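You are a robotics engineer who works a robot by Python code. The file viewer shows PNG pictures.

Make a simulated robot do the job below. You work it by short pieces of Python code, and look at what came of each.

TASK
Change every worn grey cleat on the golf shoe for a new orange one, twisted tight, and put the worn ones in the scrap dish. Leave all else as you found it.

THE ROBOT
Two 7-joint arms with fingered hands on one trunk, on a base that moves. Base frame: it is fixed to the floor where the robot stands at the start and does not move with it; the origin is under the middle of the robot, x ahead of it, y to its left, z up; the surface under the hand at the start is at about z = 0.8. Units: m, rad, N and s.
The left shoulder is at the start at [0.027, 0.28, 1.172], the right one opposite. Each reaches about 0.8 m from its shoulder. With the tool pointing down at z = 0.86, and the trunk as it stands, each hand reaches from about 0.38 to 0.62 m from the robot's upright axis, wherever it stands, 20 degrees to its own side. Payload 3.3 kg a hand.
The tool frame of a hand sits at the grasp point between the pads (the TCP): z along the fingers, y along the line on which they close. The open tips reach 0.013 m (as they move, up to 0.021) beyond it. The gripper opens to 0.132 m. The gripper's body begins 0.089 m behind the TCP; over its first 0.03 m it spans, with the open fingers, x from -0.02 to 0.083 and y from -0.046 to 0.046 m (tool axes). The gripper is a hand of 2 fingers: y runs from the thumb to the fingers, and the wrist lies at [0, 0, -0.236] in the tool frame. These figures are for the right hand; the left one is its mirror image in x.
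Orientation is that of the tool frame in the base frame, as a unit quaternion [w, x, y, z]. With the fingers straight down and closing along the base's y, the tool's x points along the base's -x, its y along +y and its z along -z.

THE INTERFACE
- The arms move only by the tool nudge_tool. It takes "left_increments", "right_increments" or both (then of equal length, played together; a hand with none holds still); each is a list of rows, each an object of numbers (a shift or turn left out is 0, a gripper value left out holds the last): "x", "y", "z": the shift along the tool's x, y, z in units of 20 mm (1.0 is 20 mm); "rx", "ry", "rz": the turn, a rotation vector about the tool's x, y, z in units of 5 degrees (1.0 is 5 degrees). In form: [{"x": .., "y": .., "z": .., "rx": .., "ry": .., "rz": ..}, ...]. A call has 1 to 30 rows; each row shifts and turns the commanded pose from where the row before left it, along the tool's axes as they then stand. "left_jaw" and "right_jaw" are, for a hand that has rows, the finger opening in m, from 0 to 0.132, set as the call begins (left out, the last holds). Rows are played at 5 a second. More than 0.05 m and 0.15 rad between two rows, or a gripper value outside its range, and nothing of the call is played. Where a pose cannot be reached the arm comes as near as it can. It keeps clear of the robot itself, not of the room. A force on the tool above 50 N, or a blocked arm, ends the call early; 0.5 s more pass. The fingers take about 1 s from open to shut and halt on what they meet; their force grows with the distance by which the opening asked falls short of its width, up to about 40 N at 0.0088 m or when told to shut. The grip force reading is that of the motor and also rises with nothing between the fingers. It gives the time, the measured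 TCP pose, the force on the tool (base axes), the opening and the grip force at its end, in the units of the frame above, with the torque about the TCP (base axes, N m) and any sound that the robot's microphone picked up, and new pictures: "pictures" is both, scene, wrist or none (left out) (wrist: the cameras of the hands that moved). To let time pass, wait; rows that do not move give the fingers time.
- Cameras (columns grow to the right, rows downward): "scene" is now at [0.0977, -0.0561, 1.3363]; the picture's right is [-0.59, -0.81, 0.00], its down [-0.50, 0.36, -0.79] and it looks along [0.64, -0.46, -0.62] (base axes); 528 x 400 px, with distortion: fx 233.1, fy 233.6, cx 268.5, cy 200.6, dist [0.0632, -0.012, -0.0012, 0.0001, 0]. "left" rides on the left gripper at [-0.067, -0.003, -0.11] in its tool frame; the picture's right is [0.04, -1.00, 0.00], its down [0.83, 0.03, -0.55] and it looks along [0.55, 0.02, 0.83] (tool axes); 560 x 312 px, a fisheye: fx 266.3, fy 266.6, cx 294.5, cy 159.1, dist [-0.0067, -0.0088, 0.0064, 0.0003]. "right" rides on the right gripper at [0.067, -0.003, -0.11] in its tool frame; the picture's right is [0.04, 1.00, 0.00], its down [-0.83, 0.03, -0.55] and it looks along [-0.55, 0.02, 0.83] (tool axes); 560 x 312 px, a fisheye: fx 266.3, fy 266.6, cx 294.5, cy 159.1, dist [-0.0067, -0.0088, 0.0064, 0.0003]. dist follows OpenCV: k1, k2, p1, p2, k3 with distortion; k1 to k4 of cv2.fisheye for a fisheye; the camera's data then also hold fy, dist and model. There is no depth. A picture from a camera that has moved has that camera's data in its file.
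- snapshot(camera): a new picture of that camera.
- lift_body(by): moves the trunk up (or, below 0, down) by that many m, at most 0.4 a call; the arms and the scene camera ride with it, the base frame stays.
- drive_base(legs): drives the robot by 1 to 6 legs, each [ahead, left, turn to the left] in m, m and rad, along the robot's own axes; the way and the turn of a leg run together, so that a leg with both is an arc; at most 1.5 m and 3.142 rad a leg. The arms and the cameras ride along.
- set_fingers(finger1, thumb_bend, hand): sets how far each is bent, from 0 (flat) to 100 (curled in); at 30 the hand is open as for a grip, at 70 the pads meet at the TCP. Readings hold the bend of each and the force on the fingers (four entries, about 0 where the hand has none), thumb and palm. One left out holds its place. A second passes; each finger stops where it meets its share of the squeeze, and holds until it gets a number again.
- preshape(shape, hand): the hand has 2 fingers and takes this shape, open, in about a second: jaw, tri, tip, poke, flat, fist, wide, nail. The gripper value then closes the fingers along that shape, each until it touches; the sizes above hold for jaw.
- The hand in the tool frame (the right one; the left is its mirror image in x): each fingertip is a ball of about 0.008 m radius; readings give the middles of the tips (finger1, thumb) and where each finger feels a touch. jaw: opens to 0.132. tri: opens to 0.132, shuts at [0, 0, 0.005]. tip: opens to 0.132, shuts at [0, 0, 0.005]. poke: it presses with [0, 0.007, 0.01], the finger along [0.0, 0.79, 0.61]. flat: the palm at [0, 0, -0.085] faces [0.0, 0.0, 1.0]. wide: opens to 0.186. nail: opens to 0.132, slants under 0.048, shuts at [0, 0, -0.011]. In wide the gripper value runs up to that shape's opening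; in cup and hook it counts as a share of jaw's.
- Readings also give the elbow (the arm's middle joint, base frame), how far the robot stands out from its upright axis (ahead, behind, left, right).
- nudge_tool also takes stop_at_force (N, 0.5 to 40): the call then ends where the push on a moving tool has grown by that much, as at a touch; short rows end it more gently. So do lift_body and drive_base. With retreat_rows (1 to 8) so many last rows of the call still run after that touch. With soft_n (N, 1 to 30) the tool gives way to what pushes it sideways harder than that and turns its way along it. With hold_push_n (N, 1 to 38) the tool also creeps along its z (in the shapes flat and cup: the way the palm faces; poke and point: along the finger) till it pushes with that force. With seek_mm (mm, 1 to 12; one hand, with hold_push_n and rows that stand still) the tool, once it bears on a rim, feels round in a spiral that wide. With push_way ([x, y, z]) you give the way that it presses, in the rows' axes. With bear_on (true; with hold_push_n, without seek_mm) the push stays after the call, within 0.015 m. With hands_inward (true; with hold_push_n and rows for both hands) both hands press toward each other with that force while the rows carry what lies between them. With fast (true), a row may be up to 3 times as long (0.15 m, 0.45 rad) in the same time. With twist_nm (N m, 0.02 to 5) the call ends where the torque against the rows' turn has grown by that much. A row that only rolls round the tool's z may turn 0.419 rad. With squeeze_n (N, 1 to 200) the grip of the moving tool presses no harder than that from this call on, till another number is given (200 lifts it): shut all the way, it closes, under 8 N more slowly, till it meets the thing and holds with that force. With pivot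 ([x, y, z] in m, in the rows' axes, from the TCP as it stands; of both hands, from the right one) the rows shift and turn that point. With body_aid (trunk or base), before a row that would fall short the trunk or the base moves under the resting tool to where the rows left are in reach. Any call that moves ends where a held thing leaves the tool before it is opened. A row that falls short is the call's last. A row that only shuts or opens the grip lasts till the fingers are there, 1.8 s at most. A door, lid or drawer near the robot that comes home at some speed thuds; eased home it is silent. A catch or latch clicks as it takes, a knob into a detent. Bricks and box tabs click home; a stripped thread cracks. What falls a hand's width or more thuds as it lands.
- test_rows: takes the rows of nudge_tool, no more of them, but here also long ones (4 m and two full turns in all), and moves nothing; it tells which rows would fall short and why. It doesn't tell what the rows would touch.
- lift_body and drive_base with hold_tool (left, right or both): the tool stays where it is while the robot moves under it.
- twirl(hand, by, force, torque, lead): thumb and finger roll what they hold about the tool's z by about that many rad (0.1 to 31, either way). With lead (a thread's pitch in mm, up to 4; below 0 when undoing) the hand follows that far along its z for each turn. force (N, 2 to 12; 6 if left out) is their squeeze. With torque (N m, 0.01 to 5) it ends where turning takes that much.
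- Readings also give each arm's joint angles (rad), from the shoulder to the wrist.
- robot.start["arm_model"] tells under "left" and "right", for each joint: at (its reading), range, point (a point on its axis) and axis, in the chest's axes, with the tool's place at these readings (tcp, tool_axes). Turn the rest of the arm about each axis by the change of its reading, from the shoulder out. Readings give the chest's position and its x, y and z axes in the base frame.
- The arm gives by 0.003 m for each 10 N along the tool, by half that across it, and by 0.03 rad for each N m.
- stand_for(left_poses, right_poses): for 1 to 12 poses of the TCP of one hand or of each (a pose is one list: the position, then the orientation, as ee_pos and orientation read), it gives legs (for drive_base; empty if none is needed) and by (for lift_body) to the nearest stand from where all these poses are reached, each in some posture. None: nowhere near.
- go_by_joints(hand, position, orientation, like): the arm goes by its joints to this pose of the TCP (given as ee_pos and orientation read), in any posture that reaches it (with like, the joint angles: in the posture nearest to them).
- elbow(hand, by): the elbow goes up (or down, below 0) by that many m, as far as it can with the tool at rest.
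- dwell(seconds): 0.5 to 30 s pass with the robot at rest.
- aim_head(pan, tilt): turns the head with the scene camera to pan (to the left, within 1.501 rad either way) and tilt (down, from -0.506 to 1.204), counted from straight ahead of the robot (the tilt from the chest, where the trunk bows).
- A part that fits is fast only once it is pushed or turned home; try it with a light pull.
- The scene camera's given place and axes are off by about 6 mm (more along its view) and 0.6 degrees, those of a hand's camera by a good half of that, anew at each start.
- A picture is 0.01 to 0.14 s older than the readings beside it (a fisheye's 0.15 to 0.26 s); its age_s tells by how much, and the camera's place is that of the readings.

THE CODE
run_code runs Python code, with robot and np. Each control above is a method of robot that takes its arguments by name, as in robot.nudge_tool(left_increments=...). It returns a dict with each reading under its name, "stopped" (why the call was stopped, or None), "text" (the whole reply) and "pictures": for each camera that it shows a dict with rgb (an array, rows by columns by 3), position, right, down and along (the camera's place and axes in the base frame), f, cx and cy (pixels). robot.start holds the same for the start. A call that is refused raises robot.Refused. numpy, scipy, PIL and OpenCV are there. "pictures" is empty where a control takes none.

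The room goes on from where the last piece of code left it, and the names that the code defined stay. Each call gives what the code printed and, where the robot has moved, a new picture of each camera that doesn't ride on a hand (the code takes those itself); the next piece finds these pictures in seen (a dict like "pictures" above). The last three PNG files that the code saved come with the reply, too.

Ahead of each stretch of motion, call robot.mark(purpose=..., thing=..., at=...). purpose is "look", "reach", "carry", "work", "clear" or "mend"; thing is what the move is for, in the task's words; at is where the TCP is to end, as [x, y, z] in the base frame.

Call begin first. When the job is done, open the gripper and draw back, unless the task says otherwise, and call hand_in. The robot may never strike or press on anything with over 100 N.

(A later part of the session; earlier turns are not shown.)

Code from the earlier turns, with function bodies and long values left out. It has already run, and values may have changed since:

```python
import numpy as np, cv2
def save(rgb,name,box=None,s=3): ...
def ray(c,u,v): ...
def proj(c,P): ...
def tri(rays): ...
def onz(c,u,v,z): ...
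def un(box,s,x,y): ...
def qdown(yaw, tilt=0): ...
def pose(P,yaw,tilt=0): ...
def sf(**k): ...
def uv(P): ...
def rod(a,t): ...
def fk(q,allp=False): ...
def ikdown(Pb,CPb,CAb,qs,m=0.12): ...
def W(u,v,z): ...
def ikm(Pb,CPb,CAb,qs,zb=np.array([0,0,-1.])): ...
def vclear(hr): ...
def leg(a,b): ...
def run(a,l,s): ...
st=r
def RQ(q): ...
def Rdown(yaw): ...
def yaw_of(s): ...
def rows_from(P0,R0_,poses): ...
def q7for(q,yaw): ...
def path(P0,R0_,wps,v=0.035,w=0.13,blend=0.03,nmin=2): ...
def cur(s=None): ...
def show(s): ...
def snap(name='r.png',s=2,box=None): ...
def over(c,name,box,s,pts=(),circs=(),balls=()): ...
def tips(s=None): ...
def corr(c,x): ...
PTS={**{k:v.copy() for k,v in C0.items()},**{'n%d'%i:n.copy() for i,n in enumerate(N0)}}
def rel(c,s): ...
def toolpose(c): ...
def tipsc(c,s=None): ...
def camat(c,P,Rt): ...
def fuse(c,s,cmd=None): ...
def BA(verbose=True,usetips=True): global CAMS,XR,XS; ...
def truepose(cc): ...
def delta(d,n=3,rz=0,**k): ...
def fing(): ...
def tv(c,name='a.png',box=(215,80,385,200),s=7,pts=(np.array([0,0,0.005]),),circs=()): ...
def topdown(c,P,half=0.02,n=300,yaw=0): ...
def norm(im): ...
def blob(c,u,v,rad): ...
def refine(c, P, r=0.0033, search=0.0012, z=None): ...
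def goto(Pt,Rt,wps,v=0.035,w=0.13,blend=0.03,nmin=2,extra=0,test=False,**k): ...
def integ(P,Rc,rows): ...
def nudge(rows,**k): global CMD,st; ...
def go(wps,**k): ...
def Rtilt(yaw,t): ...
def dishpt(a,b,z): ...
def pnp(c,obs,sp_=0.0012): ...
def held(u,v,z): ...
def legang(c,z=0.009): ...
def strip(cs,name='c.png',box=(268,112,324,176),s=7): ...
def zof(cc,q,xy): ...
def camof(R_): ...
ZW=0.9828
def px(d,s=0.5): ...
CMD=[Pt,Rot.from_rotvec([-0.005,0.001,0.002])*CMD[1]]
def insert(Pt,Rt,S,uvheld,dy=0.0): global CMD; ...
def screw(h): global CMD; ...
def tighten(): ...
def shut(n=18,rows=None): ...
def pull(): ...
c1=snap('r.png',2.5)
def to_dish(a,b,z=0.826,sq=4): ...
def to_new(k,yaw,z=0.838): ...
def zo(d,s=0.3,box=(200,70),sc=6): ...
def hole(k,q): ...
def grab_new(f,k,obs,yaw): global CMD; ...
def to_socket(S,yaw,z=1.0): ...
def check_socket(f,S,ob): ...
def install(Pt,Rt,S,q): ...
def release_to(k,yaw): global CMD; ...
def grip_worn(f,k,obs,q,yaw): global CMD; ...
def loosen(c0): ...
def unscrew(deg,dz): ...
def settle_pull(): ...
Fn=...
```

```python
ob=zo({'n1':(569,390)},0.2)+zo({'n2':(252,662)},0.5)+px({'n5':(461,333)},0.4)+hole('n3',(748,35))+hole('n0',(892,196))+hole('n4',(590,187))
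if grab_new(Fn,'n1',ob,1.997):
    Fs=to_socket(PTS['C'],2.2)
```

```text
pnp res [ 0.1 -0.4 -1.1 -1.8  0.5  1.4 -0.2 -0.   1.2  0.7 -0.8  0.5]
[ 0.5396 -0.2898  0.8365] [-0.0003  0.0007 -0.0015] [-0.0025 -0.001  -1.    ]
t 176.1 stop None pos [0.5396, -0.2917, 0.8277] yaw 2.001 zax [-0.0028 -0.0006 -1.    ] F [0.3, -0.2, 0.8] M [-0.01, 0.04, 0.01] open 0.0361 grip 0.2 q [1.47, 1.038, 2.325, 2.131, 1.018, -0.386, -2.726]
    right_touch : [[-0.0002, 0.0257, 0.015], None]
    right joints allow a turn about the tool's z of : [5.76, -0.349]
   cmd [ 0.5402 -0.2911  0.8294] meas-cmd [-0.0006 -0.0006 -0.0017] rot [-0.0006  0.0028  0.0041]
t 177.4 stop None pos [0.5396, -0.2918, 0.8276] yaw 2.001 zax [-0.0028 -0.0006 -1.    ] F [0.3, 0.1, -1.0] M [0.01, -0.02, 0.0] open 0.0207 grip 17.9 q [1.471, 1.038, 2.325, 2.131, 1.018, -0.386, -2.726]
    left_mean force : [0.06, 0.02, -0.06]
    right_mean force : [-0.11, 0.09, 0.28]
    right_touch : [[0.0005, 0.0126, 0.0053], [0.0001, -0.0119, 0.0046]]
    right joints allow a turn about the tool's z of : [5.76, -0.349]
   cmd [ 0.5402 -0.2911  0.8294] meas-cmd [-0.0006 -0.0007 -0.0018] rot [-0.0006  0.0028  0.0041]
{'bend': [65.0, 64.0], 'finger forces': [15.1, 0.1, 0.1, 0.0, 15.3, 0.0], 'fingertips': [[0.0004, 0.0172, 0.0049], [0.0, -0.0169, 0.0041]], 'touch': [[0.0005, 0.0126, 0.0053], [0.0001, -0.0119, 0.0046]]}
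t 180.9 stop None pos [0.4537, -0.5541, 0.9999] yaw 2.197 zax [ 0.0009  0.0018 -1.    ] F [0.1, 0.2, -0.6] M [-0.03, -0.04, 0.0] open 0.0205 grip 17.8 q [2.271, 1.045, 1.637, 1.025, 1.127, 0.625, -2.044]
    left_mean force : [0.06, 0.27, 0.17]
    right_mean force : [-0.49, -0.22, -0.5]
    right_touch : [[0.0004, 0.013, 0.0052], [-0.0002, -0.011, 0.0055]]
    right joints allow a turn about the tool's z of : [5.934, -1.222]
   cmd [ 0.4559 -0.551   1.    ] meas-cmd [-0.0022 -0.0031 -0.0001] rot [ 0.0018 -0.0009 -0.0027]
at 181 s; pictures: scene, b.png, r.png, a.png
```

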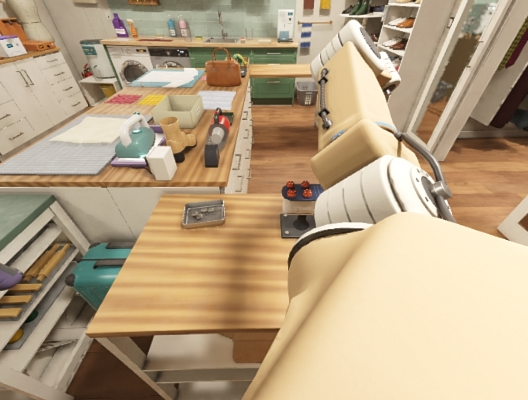

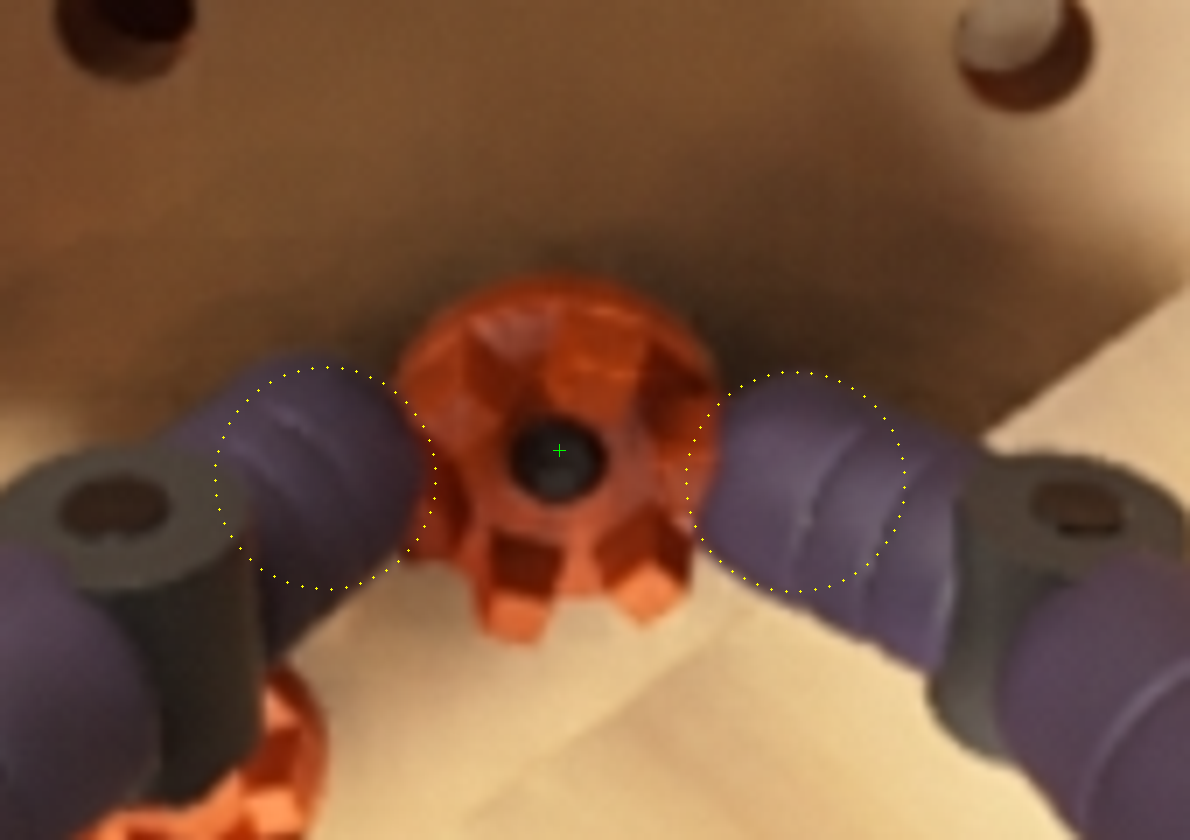

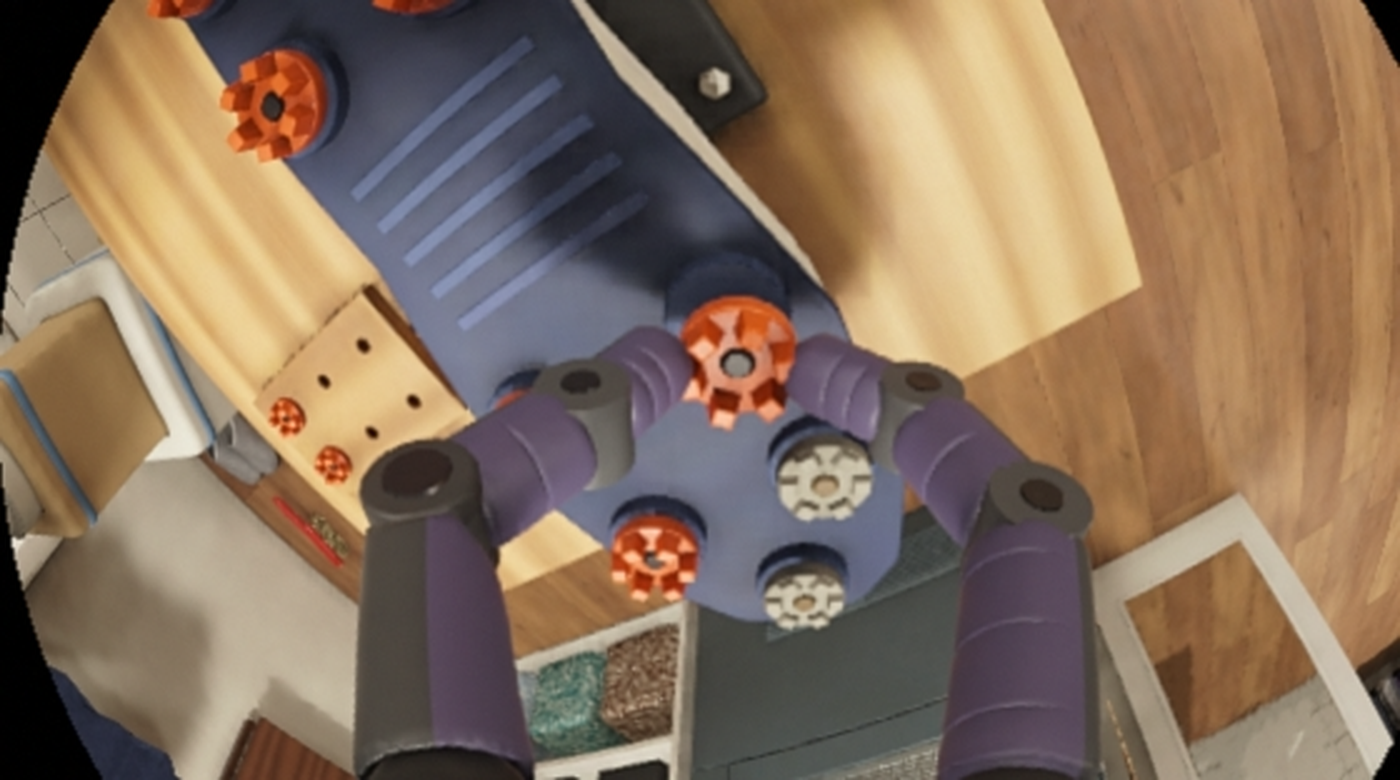

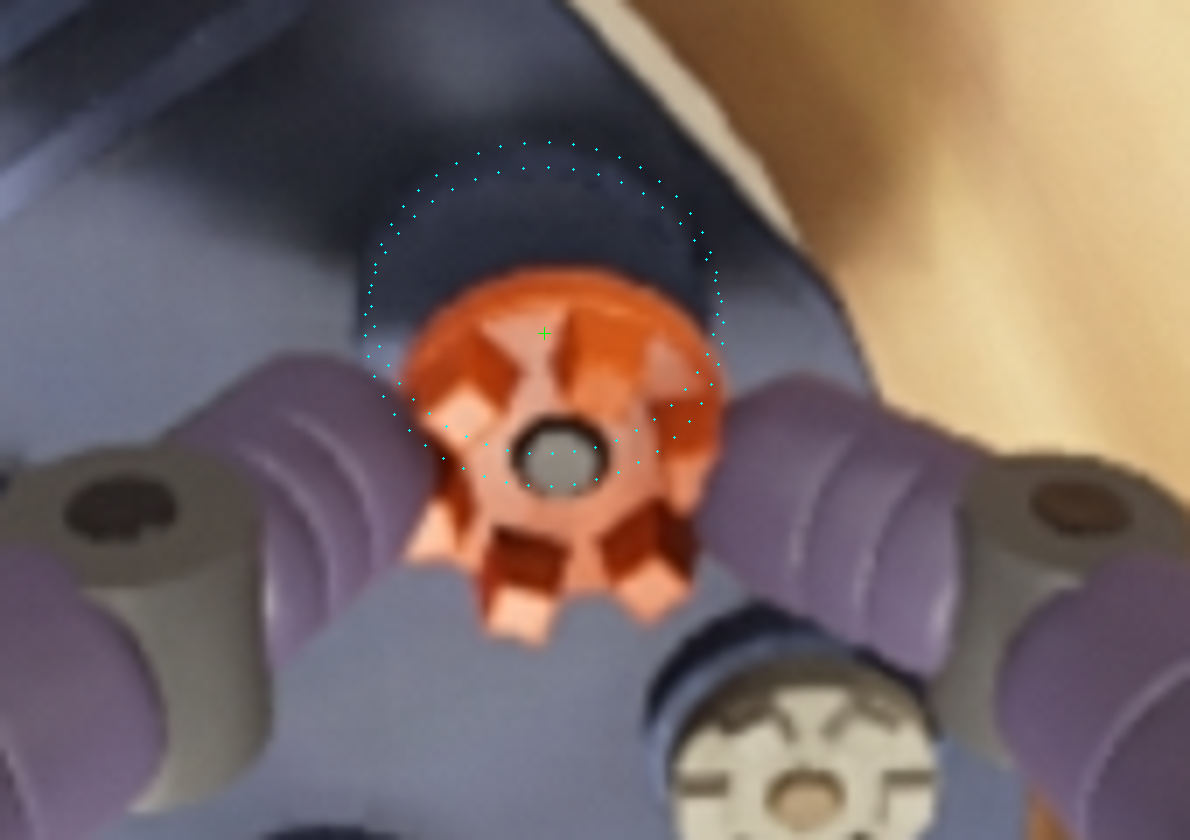

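```python
Pt,Rt=check_socket(Fs,PTS['C'],px({'E':(273,106),'o1':(654,560),'A':(805,603)},0.5)+[(PTS['B'],np.array(un((215,80),7,806,800)),0.3)])
```

```text
pnp res [-0.1  0.2  0.4  1.6  1.4 -0.3 -0.8 -0.9]
[ 0.4546 -0.5531  0.9992] [-0.0012 -0.0021 -0.0008] [ 0.0015  0.003  -1.    ]
at 181 s; pictures: a.png
```

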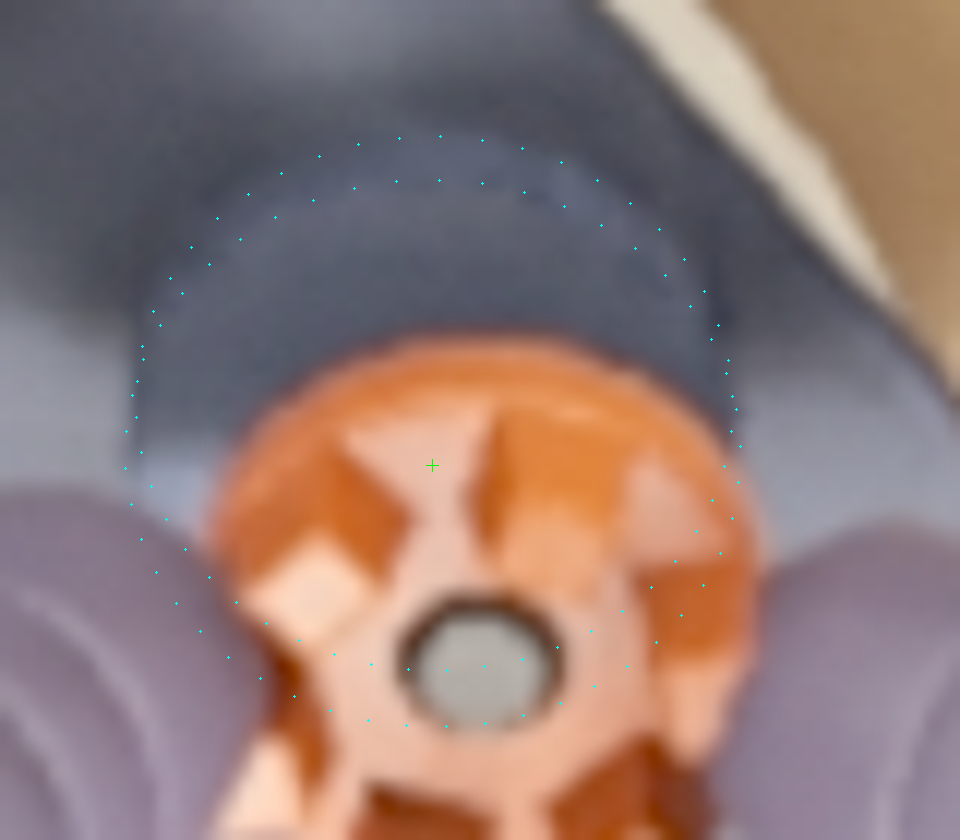

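```python
install(Pt,Rt,PTS['C'],(560,456))
```

```text
held [-0.0005  0.0001  0.009 ] corr [0.0015 0.0017 0.    ]
t 182.4 stop stopped in row 3 (right hand): the force on the tool changed by as much as was asked; the commanded pose now lies on the row's line, as far along as the tool got pos [0.4577, -0.551, 0.9888] yaw 2.197 zax [ 0.0009  0.0018 -1.    ] F [0.3, -0.2, 1.9] M [-0.01, -0.01, -0.02] open 0.0202 grip 18.1 q [2.222, 1.042, 1.672, 1.052, 1.114, 0.59, -2.059]
    right_touch : [[0.0002, 0.0135, 0.0049], [0.0005, -0.0107, 0.0045]]
    right joints allow a turn about the tool's z of : [5.934, -1.222]
    stopped in row 3 (right hand) : the force on the tool changed by as much as was asked; the commanded pose now lies on the row's line, as far along as the tool got
   cmd [ 0.4574 -0.5492  0.9873] meas-cmd [ 0.0003 -0.0018  0.0015] rot [ 0.0018 -0.0009 -0.0027]
t 187.4 stop stopped in row 23 (right hand): the torque grew by the amount asked; the commanded pose is now the measured one pos [0.4563, -0.5508, 0.9878] yaw -2.410 zax [-0.0014  0.0037 -1.    ] F [-3.1, -1.1, 0.5] M [-0.01, 0.0, 0.0] open 0.0202 grip 18.1 q [2.972, 1.052, 1.95, 1.276, -0.218, 0.796, 1.655]
    right_touch : [[0.0, 0.0131, 0.005], [-0.0003, -0.0105, 0.0048]]
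    right joints allow a turn about the tool's z of : [1.222, -5.76]
    stopped in row 23 (right hand) : the torque grew by the amount asked; the commanded pose is now the measured one
   cmd [ 0.4574 -0.5492  0.9896] meas-cmd [-0.0011 -0.0016 -0.0018] rot [ 0.0041 -0.0001  0.7573]
turned 263.9530149676929
t 189.1 stop None pos [0.4562, -0.5506, 0.9877] yaw -2.690 zax [-0.0013  0.0058 -1.    ] F [-1.1, 2.4, 0.3] M [0.0, -0.03, 0.43] open 0.0202 grip 24.9 q [2.904, 1.042, 1.927, 1.274, -0.093, 0.805, 2.014]
    left_mean force : [0.2, 0.24, 0.02]
    right_mean force : [-1.51, 2.17, 0.04]
    right_touch : [[-0.0008, 0.0129, 0.0051], [0.0011, -0.0112, 0.004]]
    right joints allow a turn about the tool's z of : [1.047, -6.109]
   cmd [ 0.4563 -0.5508  0.9878] meas-cmd [-0.0001  0.0002 -0.0001] rot [ 0.0021 -0.0002  0.0163]
{'bend': [65.0, 64.0], 'finger forces': [25.0, 0.0, 0.0, 0.0, 26.8, 0.0], 'fingertips': [[-0.0001, 0.0173, 0.0041], [0.0008, -0.016, 0.0041]], 'touch': [[-0.0008, 0.0129, 0.0051], [0.0011, -0.0112, 0.004]]}
at 189 s; pictures: scene, b.png, r.png, c.png
```

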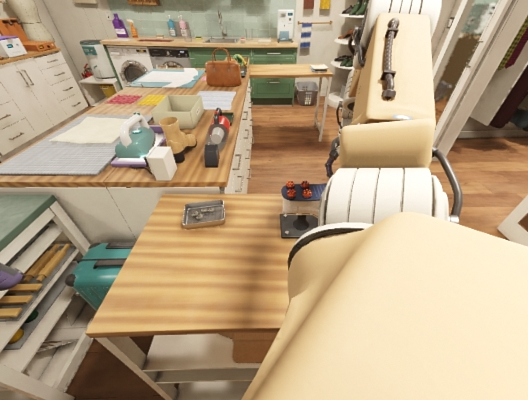

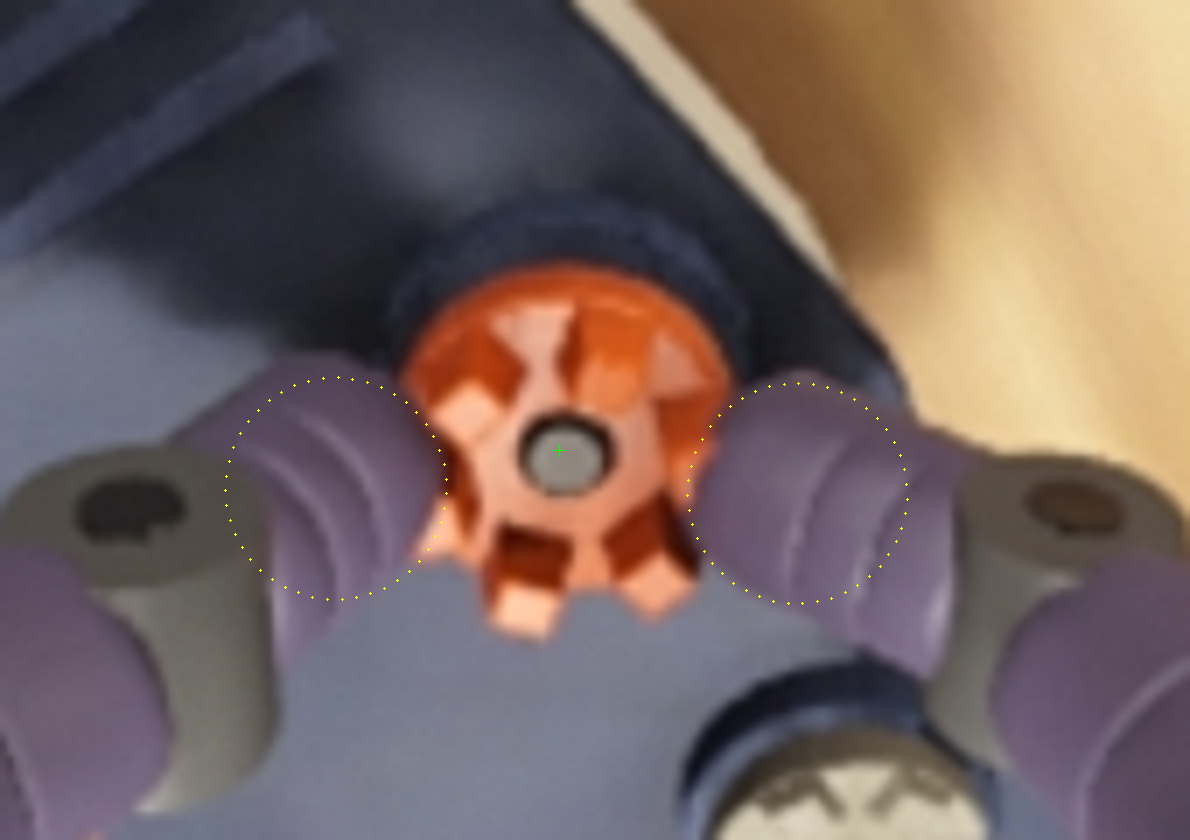

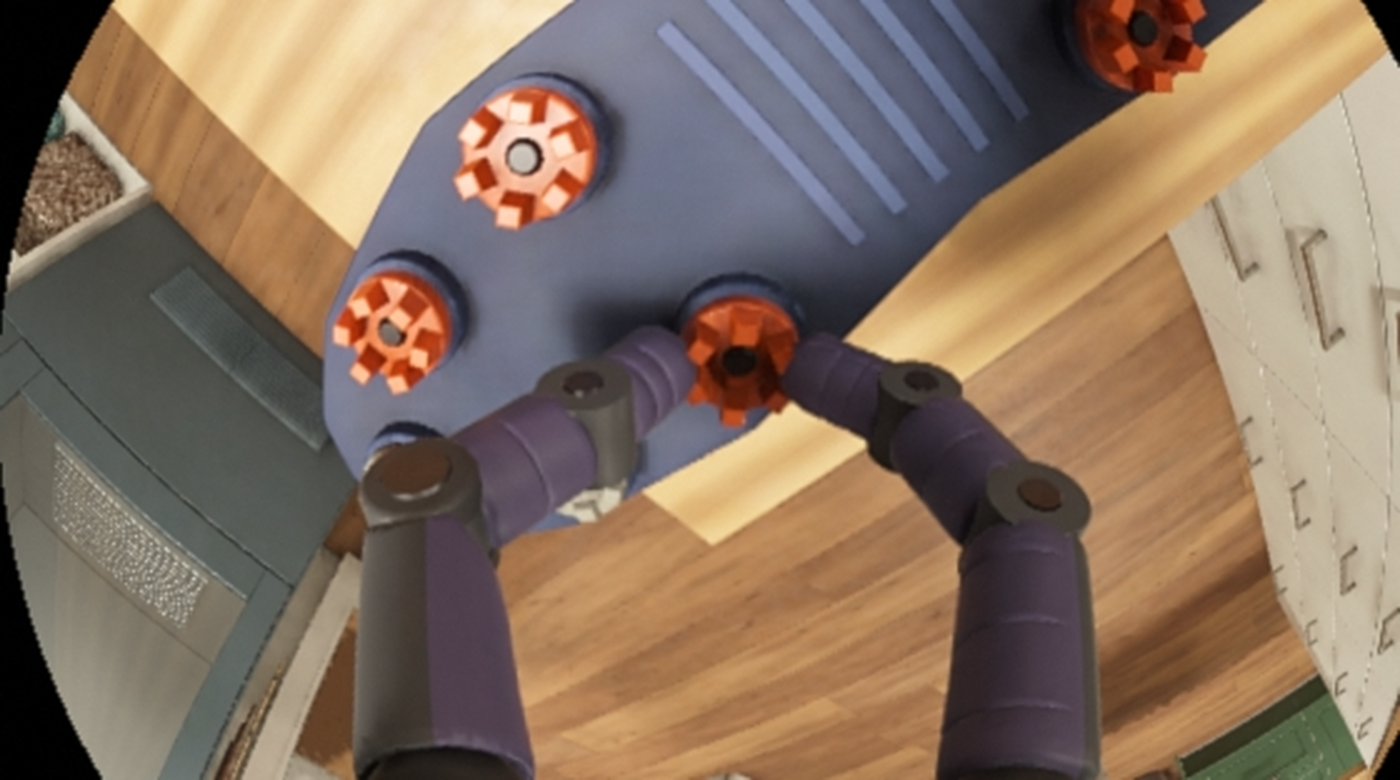

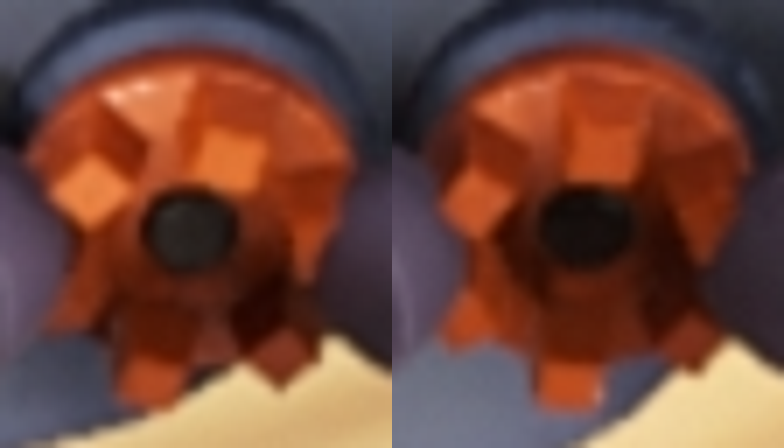

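```python
def release_to(k,yaw,op=0.036):
    global CMD
    robot.mark(purpose='clear',thing='new orange cleat',at=[float(CMD[0][0]),float(CMD[0][1]),1.01])
    nudge([{'rz':-0.1},{}],right_jaw=op)
    g=np.r_[PTS[k][:2],ZW+0.002]
    robot.mark(purpose='reach',thing='worn grey cleat',at=[float(x) for x in g])
    go([(np.r_[CMD[0][:2],1.014],CMD[1]),(np.r_[g[:2],1.014],Rdown(yaw)),(g,Rdown(yaw))],v=0.02,blend=0.012,extra=3);fing()
    c=snap('r.png',2.5);tv(c,pts=[np.array([0,0,0.0084])]);return fuse(c,st,CMD[0])
Fw=release_to('B',-2.98,0.034)
```

```text
t 190.0 stop None pos [0.4567, -0.5495, 0.9871] yaw -2.700 zax [-0.0009  0.0039 -1.    ] F [0.0, -0.9, -0.1] M [-0.02, 0.04, 0.05] open 0.0343 grip 0.1 q [2.88, 1.037, 1.915, 1.278, -0.042, 0.803, 2.056]
    right joints allow a turn about the tool's z of : [1.047, -6.109]
   cmd [ 0.4563 -0.5508  0.9878] meas-cmd [ 0.0004  0.0013 -0.0007] rot [ 0.0002 -0.0005 -0.0026]
t 192.1 stop None pos [0.4079, -0.5308, 0.9834] yaw -2.977 zax [-0.0017 -0.0041 -1.    ] F [0.0, 0.0, 0.2] M [-0.01, 0.0, -0.01] open 0.0364 grip 0.0 q [2.855, 1.103, 1.651, 1.157, 0.344, 0.833, 2.489]
    left_mean force : [0.05, -0.15, 0.18]
    right_mean force : [-0.02, -0.09, 0.19]
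    right joints allow a turn about the tool's z of : [0.698, -6.283]
   cmd [ 0.4079 -0.5311  0.9848] meas-cmd [-0.      0.0003 -0.0014] rot [-0.0041  0.0017  0.0025]
{'bend': [60.0, 59.0], 'finger forces': [0.0, 0.0, 0.0, 0.1, 0.1, 0.1], 'fingertips': [[-0.0004, 0.0247, 0.0052], [0.0003, -0.0265, 0.004]]}
at 192 s; pictures: scene, r.png, a.png
```

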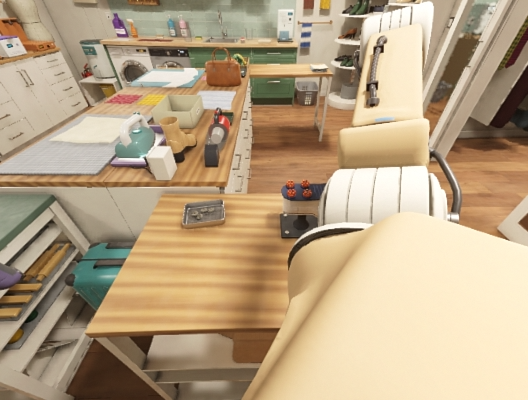

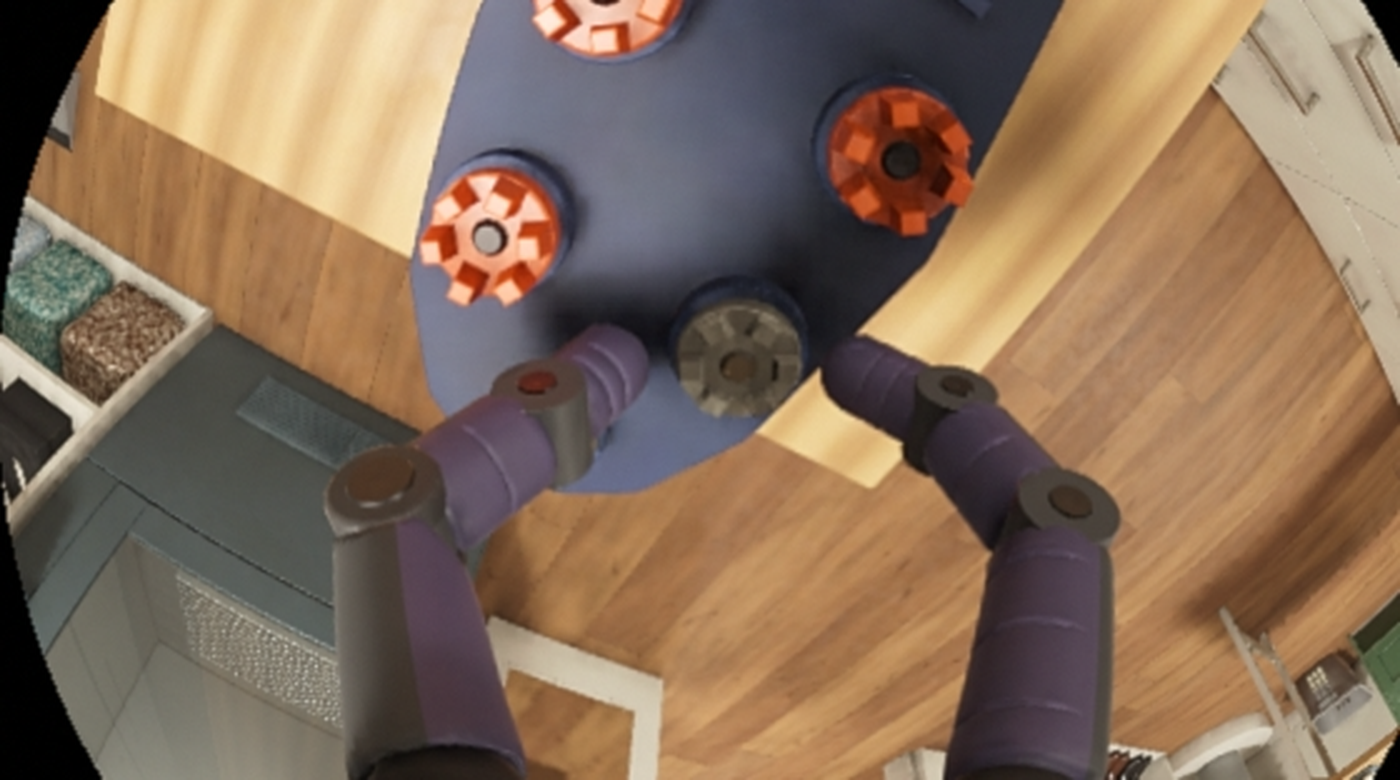

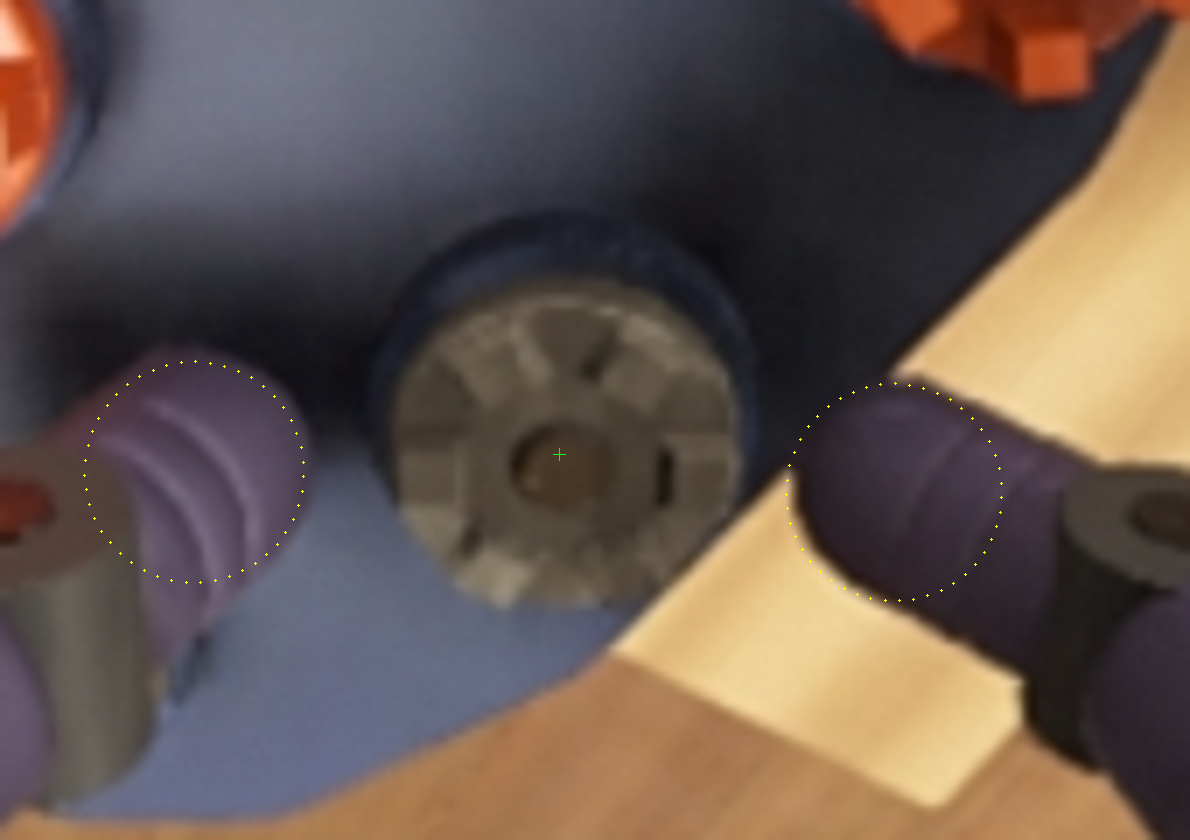

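```python
c0=grip_worn(Fw,'B',px({'o1':(489,238),'C':(901,160)},0.45),(563,467),-2.98)
print(st['right_grip_force'])
if st['right_grip_force']>15: loosen(c0)
```

```text
pnp res [-1.   0.6  0.1  1.2  0.4 -0.9]
[ 0.4073 -0.5309  0.9825] [-0.0007  0.0002 -0.0023] [-0.002  -0.0045 -1.    ]
t 193.2 stop None pos [0.4092, -0.5313, 0.9837] yaw -2.977 zax [ 0.0017  0.0041 -1.    ] F [0.2, -1.0, 1.7] M [0.02, -0.01, 0.0] open 0.024 grip 18.7 q [2.852, 1.108, 1.658, 1.141, 0.34, 0.852, 2.492]
    left_mean force : [-0.05, -0.44, -0.11]
    right_mean force : [-0.07, -0.14, 0.27]
    right_touch : [[0.0, 0.0129, 0.0059], [-0.0004, -0.0131, 0.0059]]
    right joints allow a turn about the tool's z of : [0.698, -6.283]
   cmd [ 0.4079 -0.5311  0.9829] meas-cmd [ 0.0013 -0.0002  0.0008] rot [ 0.0041 -0.0017  0.0025]
{'bend': [64.0, 63.0], 'finger forces': [5.0, 0.1, 0.1, 0.0, 4.4, 0.0], 'fingertips': [[0.0008, 0.0188, 0.0054], [-0.0002, -0.0192, 0.0043]], 'touch': [[0.0, 0.0129, 0.0059], [-0.0004, -0.0131, 0.0059]]}
18.7
t 195.0 stop None pos [0.4085, -0.5315, 0.9847] yaw -2.611 zax [-0.0019 -0.0005 -1.    ] F [0.4, -0.1, 7.9] M [0.03, -0.02, -0.2] open 0.0217 grip 26.3 q [2.784, 1.114, 1.634, 1.121, 0.476, 0.836, 2.22]
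    right_touch : [[-0.0003, 0.0116, 0.0055], [-0.0002, -0.011, 0.0068]]
    right joints allow a turn about the tool's z of : [1.047, -6.109]
   cmd [ 0.4079 -0.5311  0.9813] meas-cmd [ 0.0006 -0.0004  0.0034] rot [-0.0005  0.0019 -0.0066]
{'bend': [66.0, 64.0], 'finger forces': [22.6, 0.1, 0.1, 0.0, 21.9, 0.1], 'fingertips': [[-0.0001, 0.0159, 0.0037], [0.0002, -0.016, 0.0036]], 'touch': [[-0.0003, 0.0116, 0.0055], [-0.0002, -0.011, 0.0068]]}
at 195 s; pictures: scene, b.png, r.png, c.png
```

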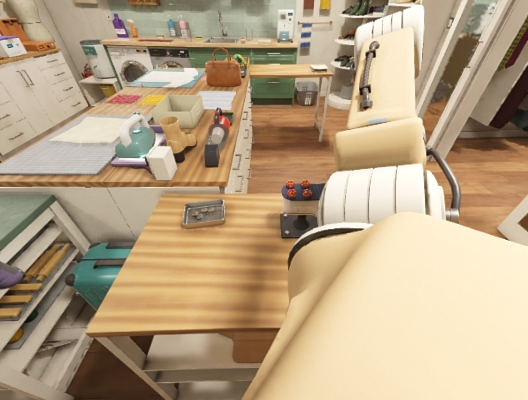

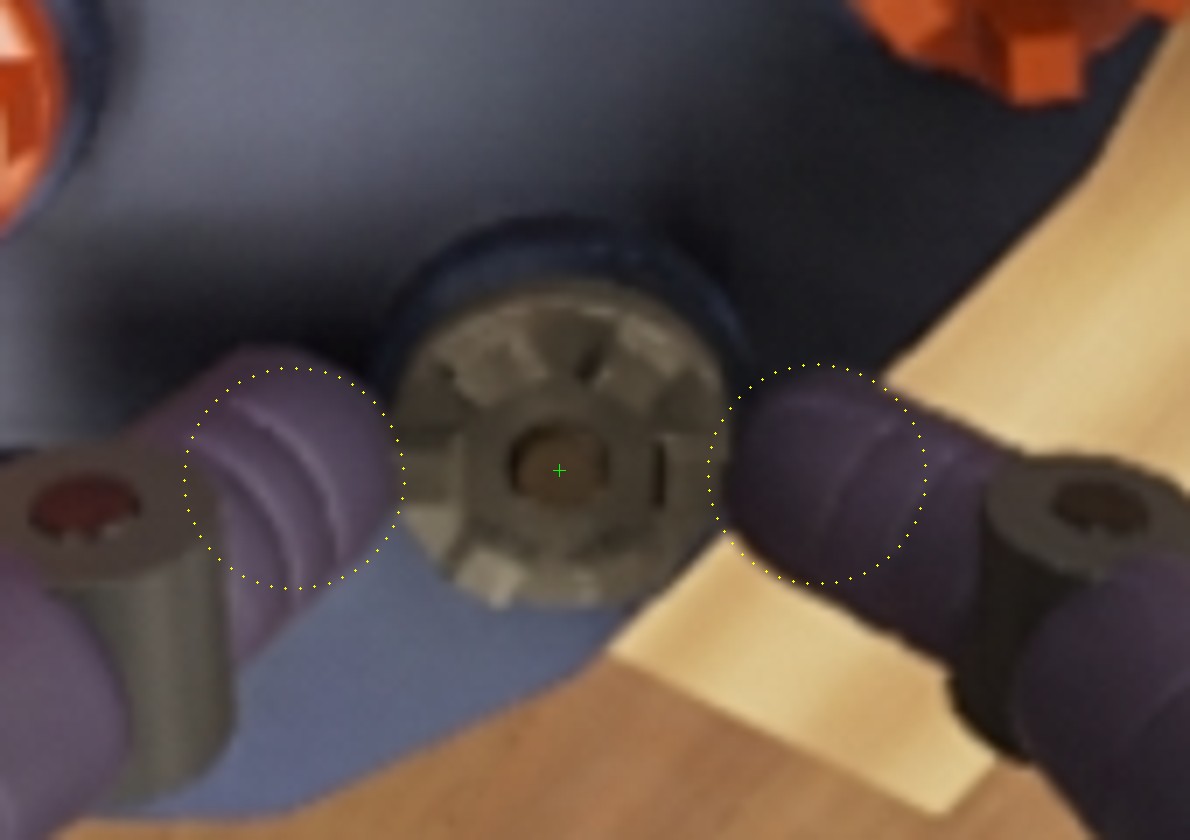

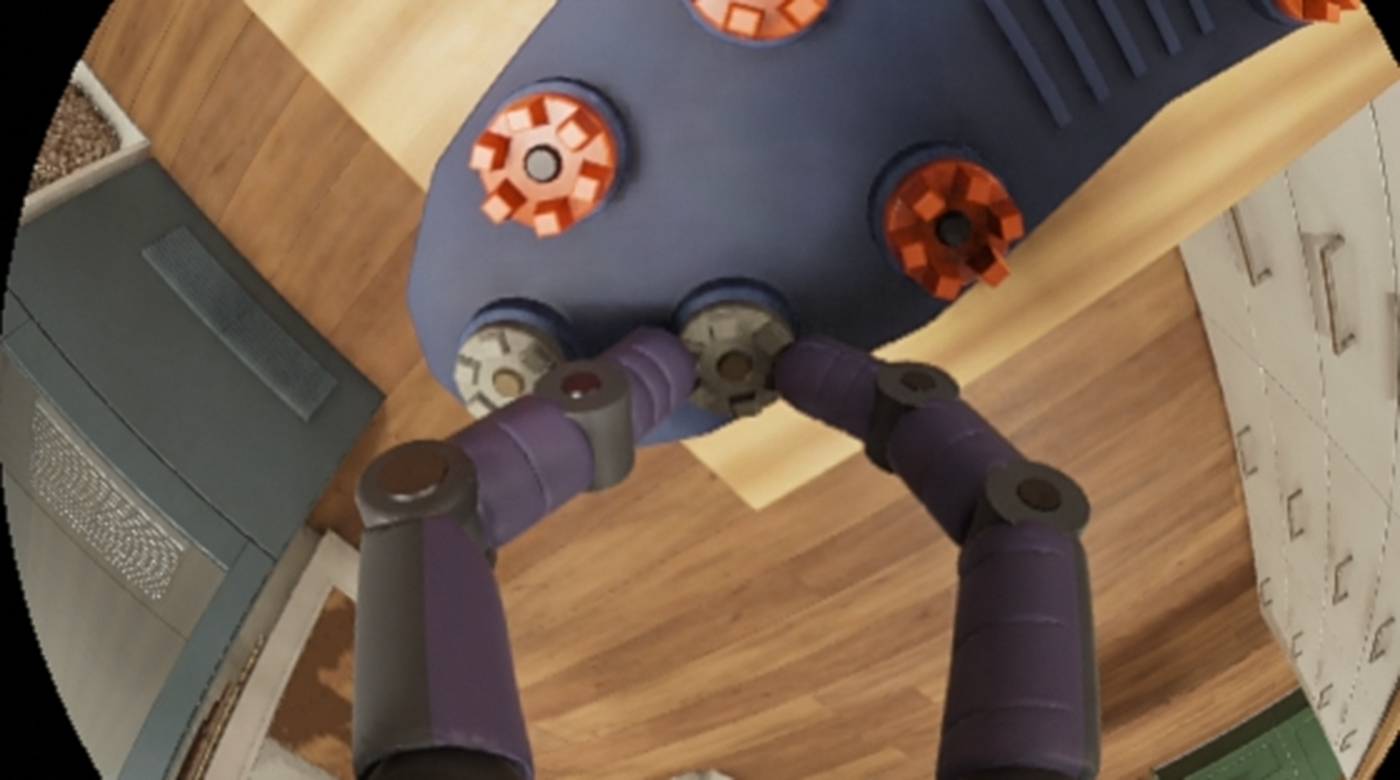

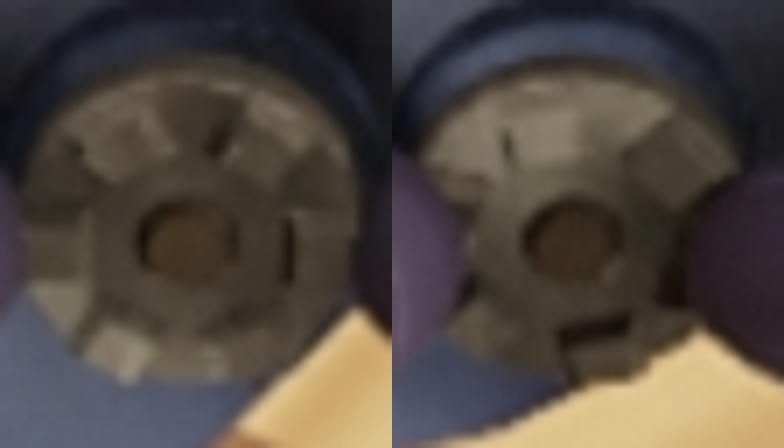

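```python
import inspect
c0=snap('r.png',2.5)
nudge([{'rz':-0.8}]*4+[{}],squeeze_n=26,twist_nm=0.4);fing()
c1=snap('r.png',2.5);strip([c0,c1])
```

```text
t 196.0 stop None pos [0.4085, -0.5316, 0.9847] yaw -2.336 zax [-0.0026  0.0011 -1.    ] F [0.8, -0.1, 7.2] M [0.0, 0.0, -0.1] open 0.0227 grip 10.0 q [2.73, 1.122, 1.618, 1.1, 0.576, 0.822, 2.016]
    right_touch : [[-0.0003, 0.0119, 0.0061], [-0.0005, -0.0125, 0.0054]]
    right joints allow a turn about the tool's z of : [1.222, -5.76]
   cmd [ 0.4079 -0.5311  0.9813] meas-cmd [ 0.0006 -0.0005  0.0034] rot [ 0.001   0.0026 -0.0105]
{'bend': [65.0, 63.0], 'finger forces': [9.9, 0.1, 0.1, 0.1, 9.5, 0.0], 'fingertips': [[-0.0003, 0.0172, 0.0046], [0.0001, -0.0164, 0.0033]], 'touch': [[-0.0003, 0.0119, 0.0061], [-0.0005, -0.0125, 0.0054]]}
at 196 s; pictures: scene, r.png, c.png
```

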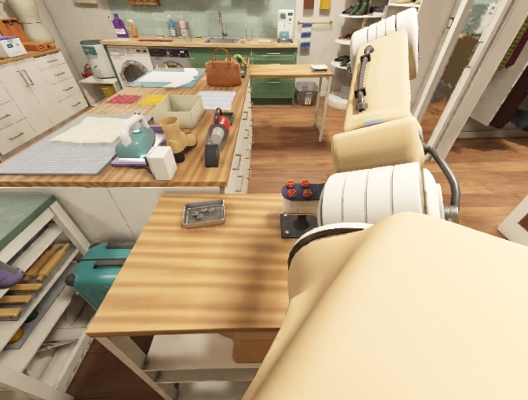

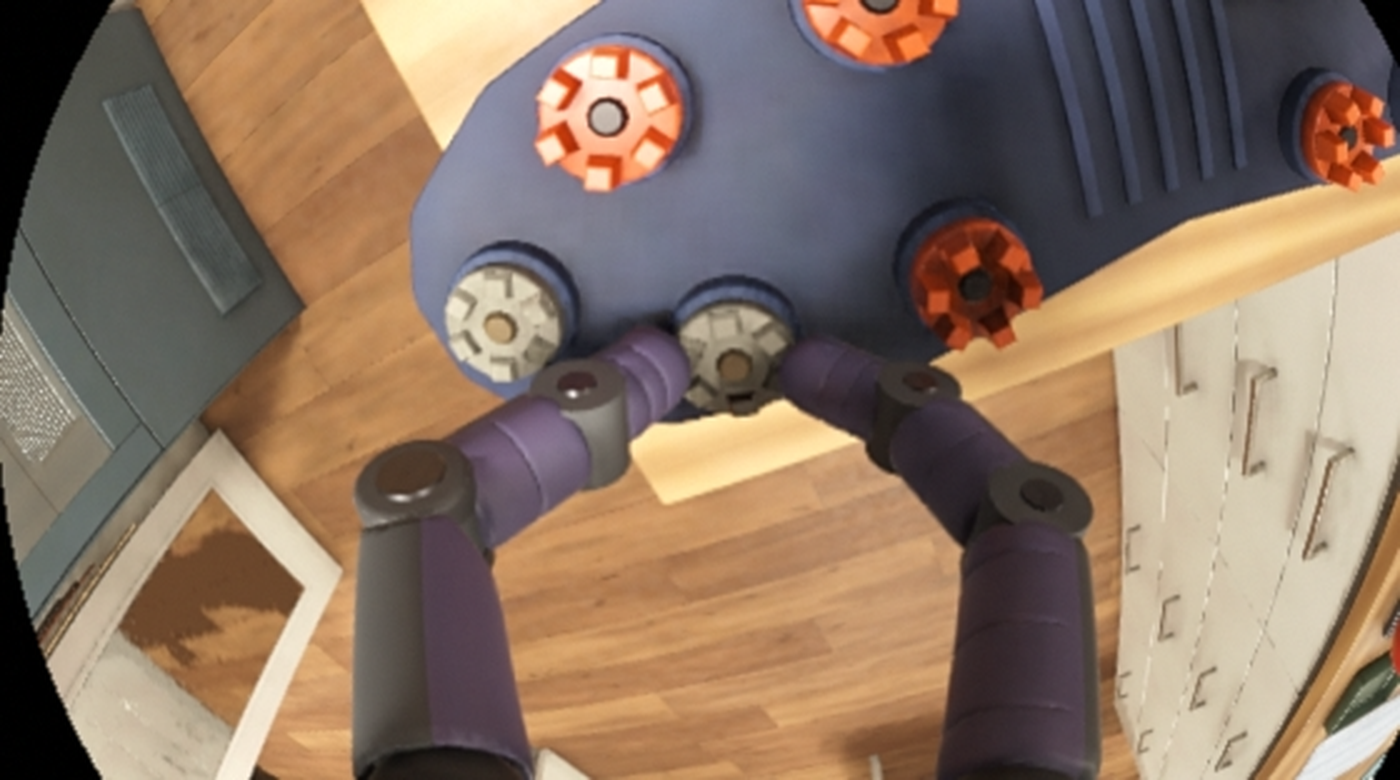

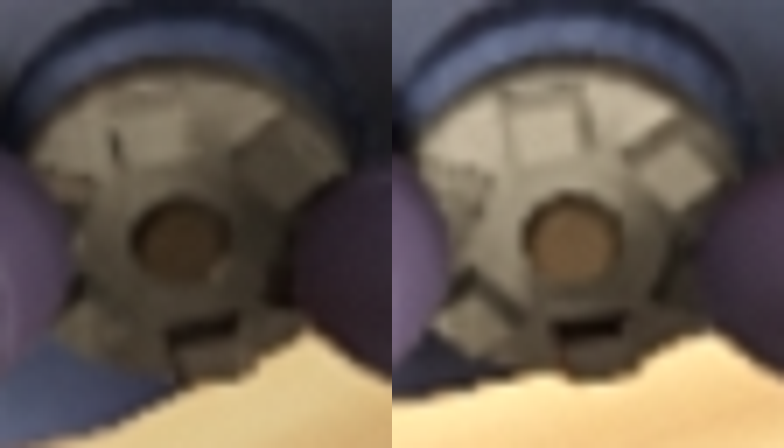

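```python
def unscrew(deg,dz):
    n=int(np.ceil((deg-30)/17.5));rows=[{'rz':-1.5,'z':-dz/0.02/2},{'rz':-2.5,'z':-dz/0.02/2}]+[{'rz':-(deg-30)/5/n}]*n+[{'rz':-2}]
    nudge(rows,squeeze_n=6,twist_nm=0.2);fing()
    c=snap('r.png',2.5);tv(c,'b.png',pts=[np.array([0,0,0.004])]);strip([c1,c])
unscrew(274,0.0014)
```

```text
t 199.9 stop None pos [0.4076, -0.5324, 0.9864] yaw 2.461 zax [-0.0032 -0.0031 -1.    ] F [-0.8, -0.9, 7.8] M [-0.01, 0.0, -0.03] open 0.0216 grip 5.7 q [2.347, 1.215, 1.501, 0.834, 1.215, 0.616, -2.279]
    right_touch : [[-0.0003, 0.013, 0.0062], [-0.0001, -0.0121, 0.0077]]
    right joints allow a turn about the tool's z of : [6.109, -1.047]
   cmd [ 0.4079 -0.5311  0.9827] meas-cmd [-0.0003 -0.0013  0.0037] rot [-0.0031  0.0032  0.0041]
{'bend': [64.0, 64.0], 'finger forces': [7.6, 0.0, 0.1, 0.0, 6.9, 0.1], 'fingertips': [[0.0002, 0.0177, 0.0057], [-0.0004, -0.018, 0.0043]], 'touch': [[-0.0003, 0.013, 0.0062], [-0.0001, -0.0121, 0.0077]]}
at 200 s; pictures: scene, r.png, b.png, c.png
```

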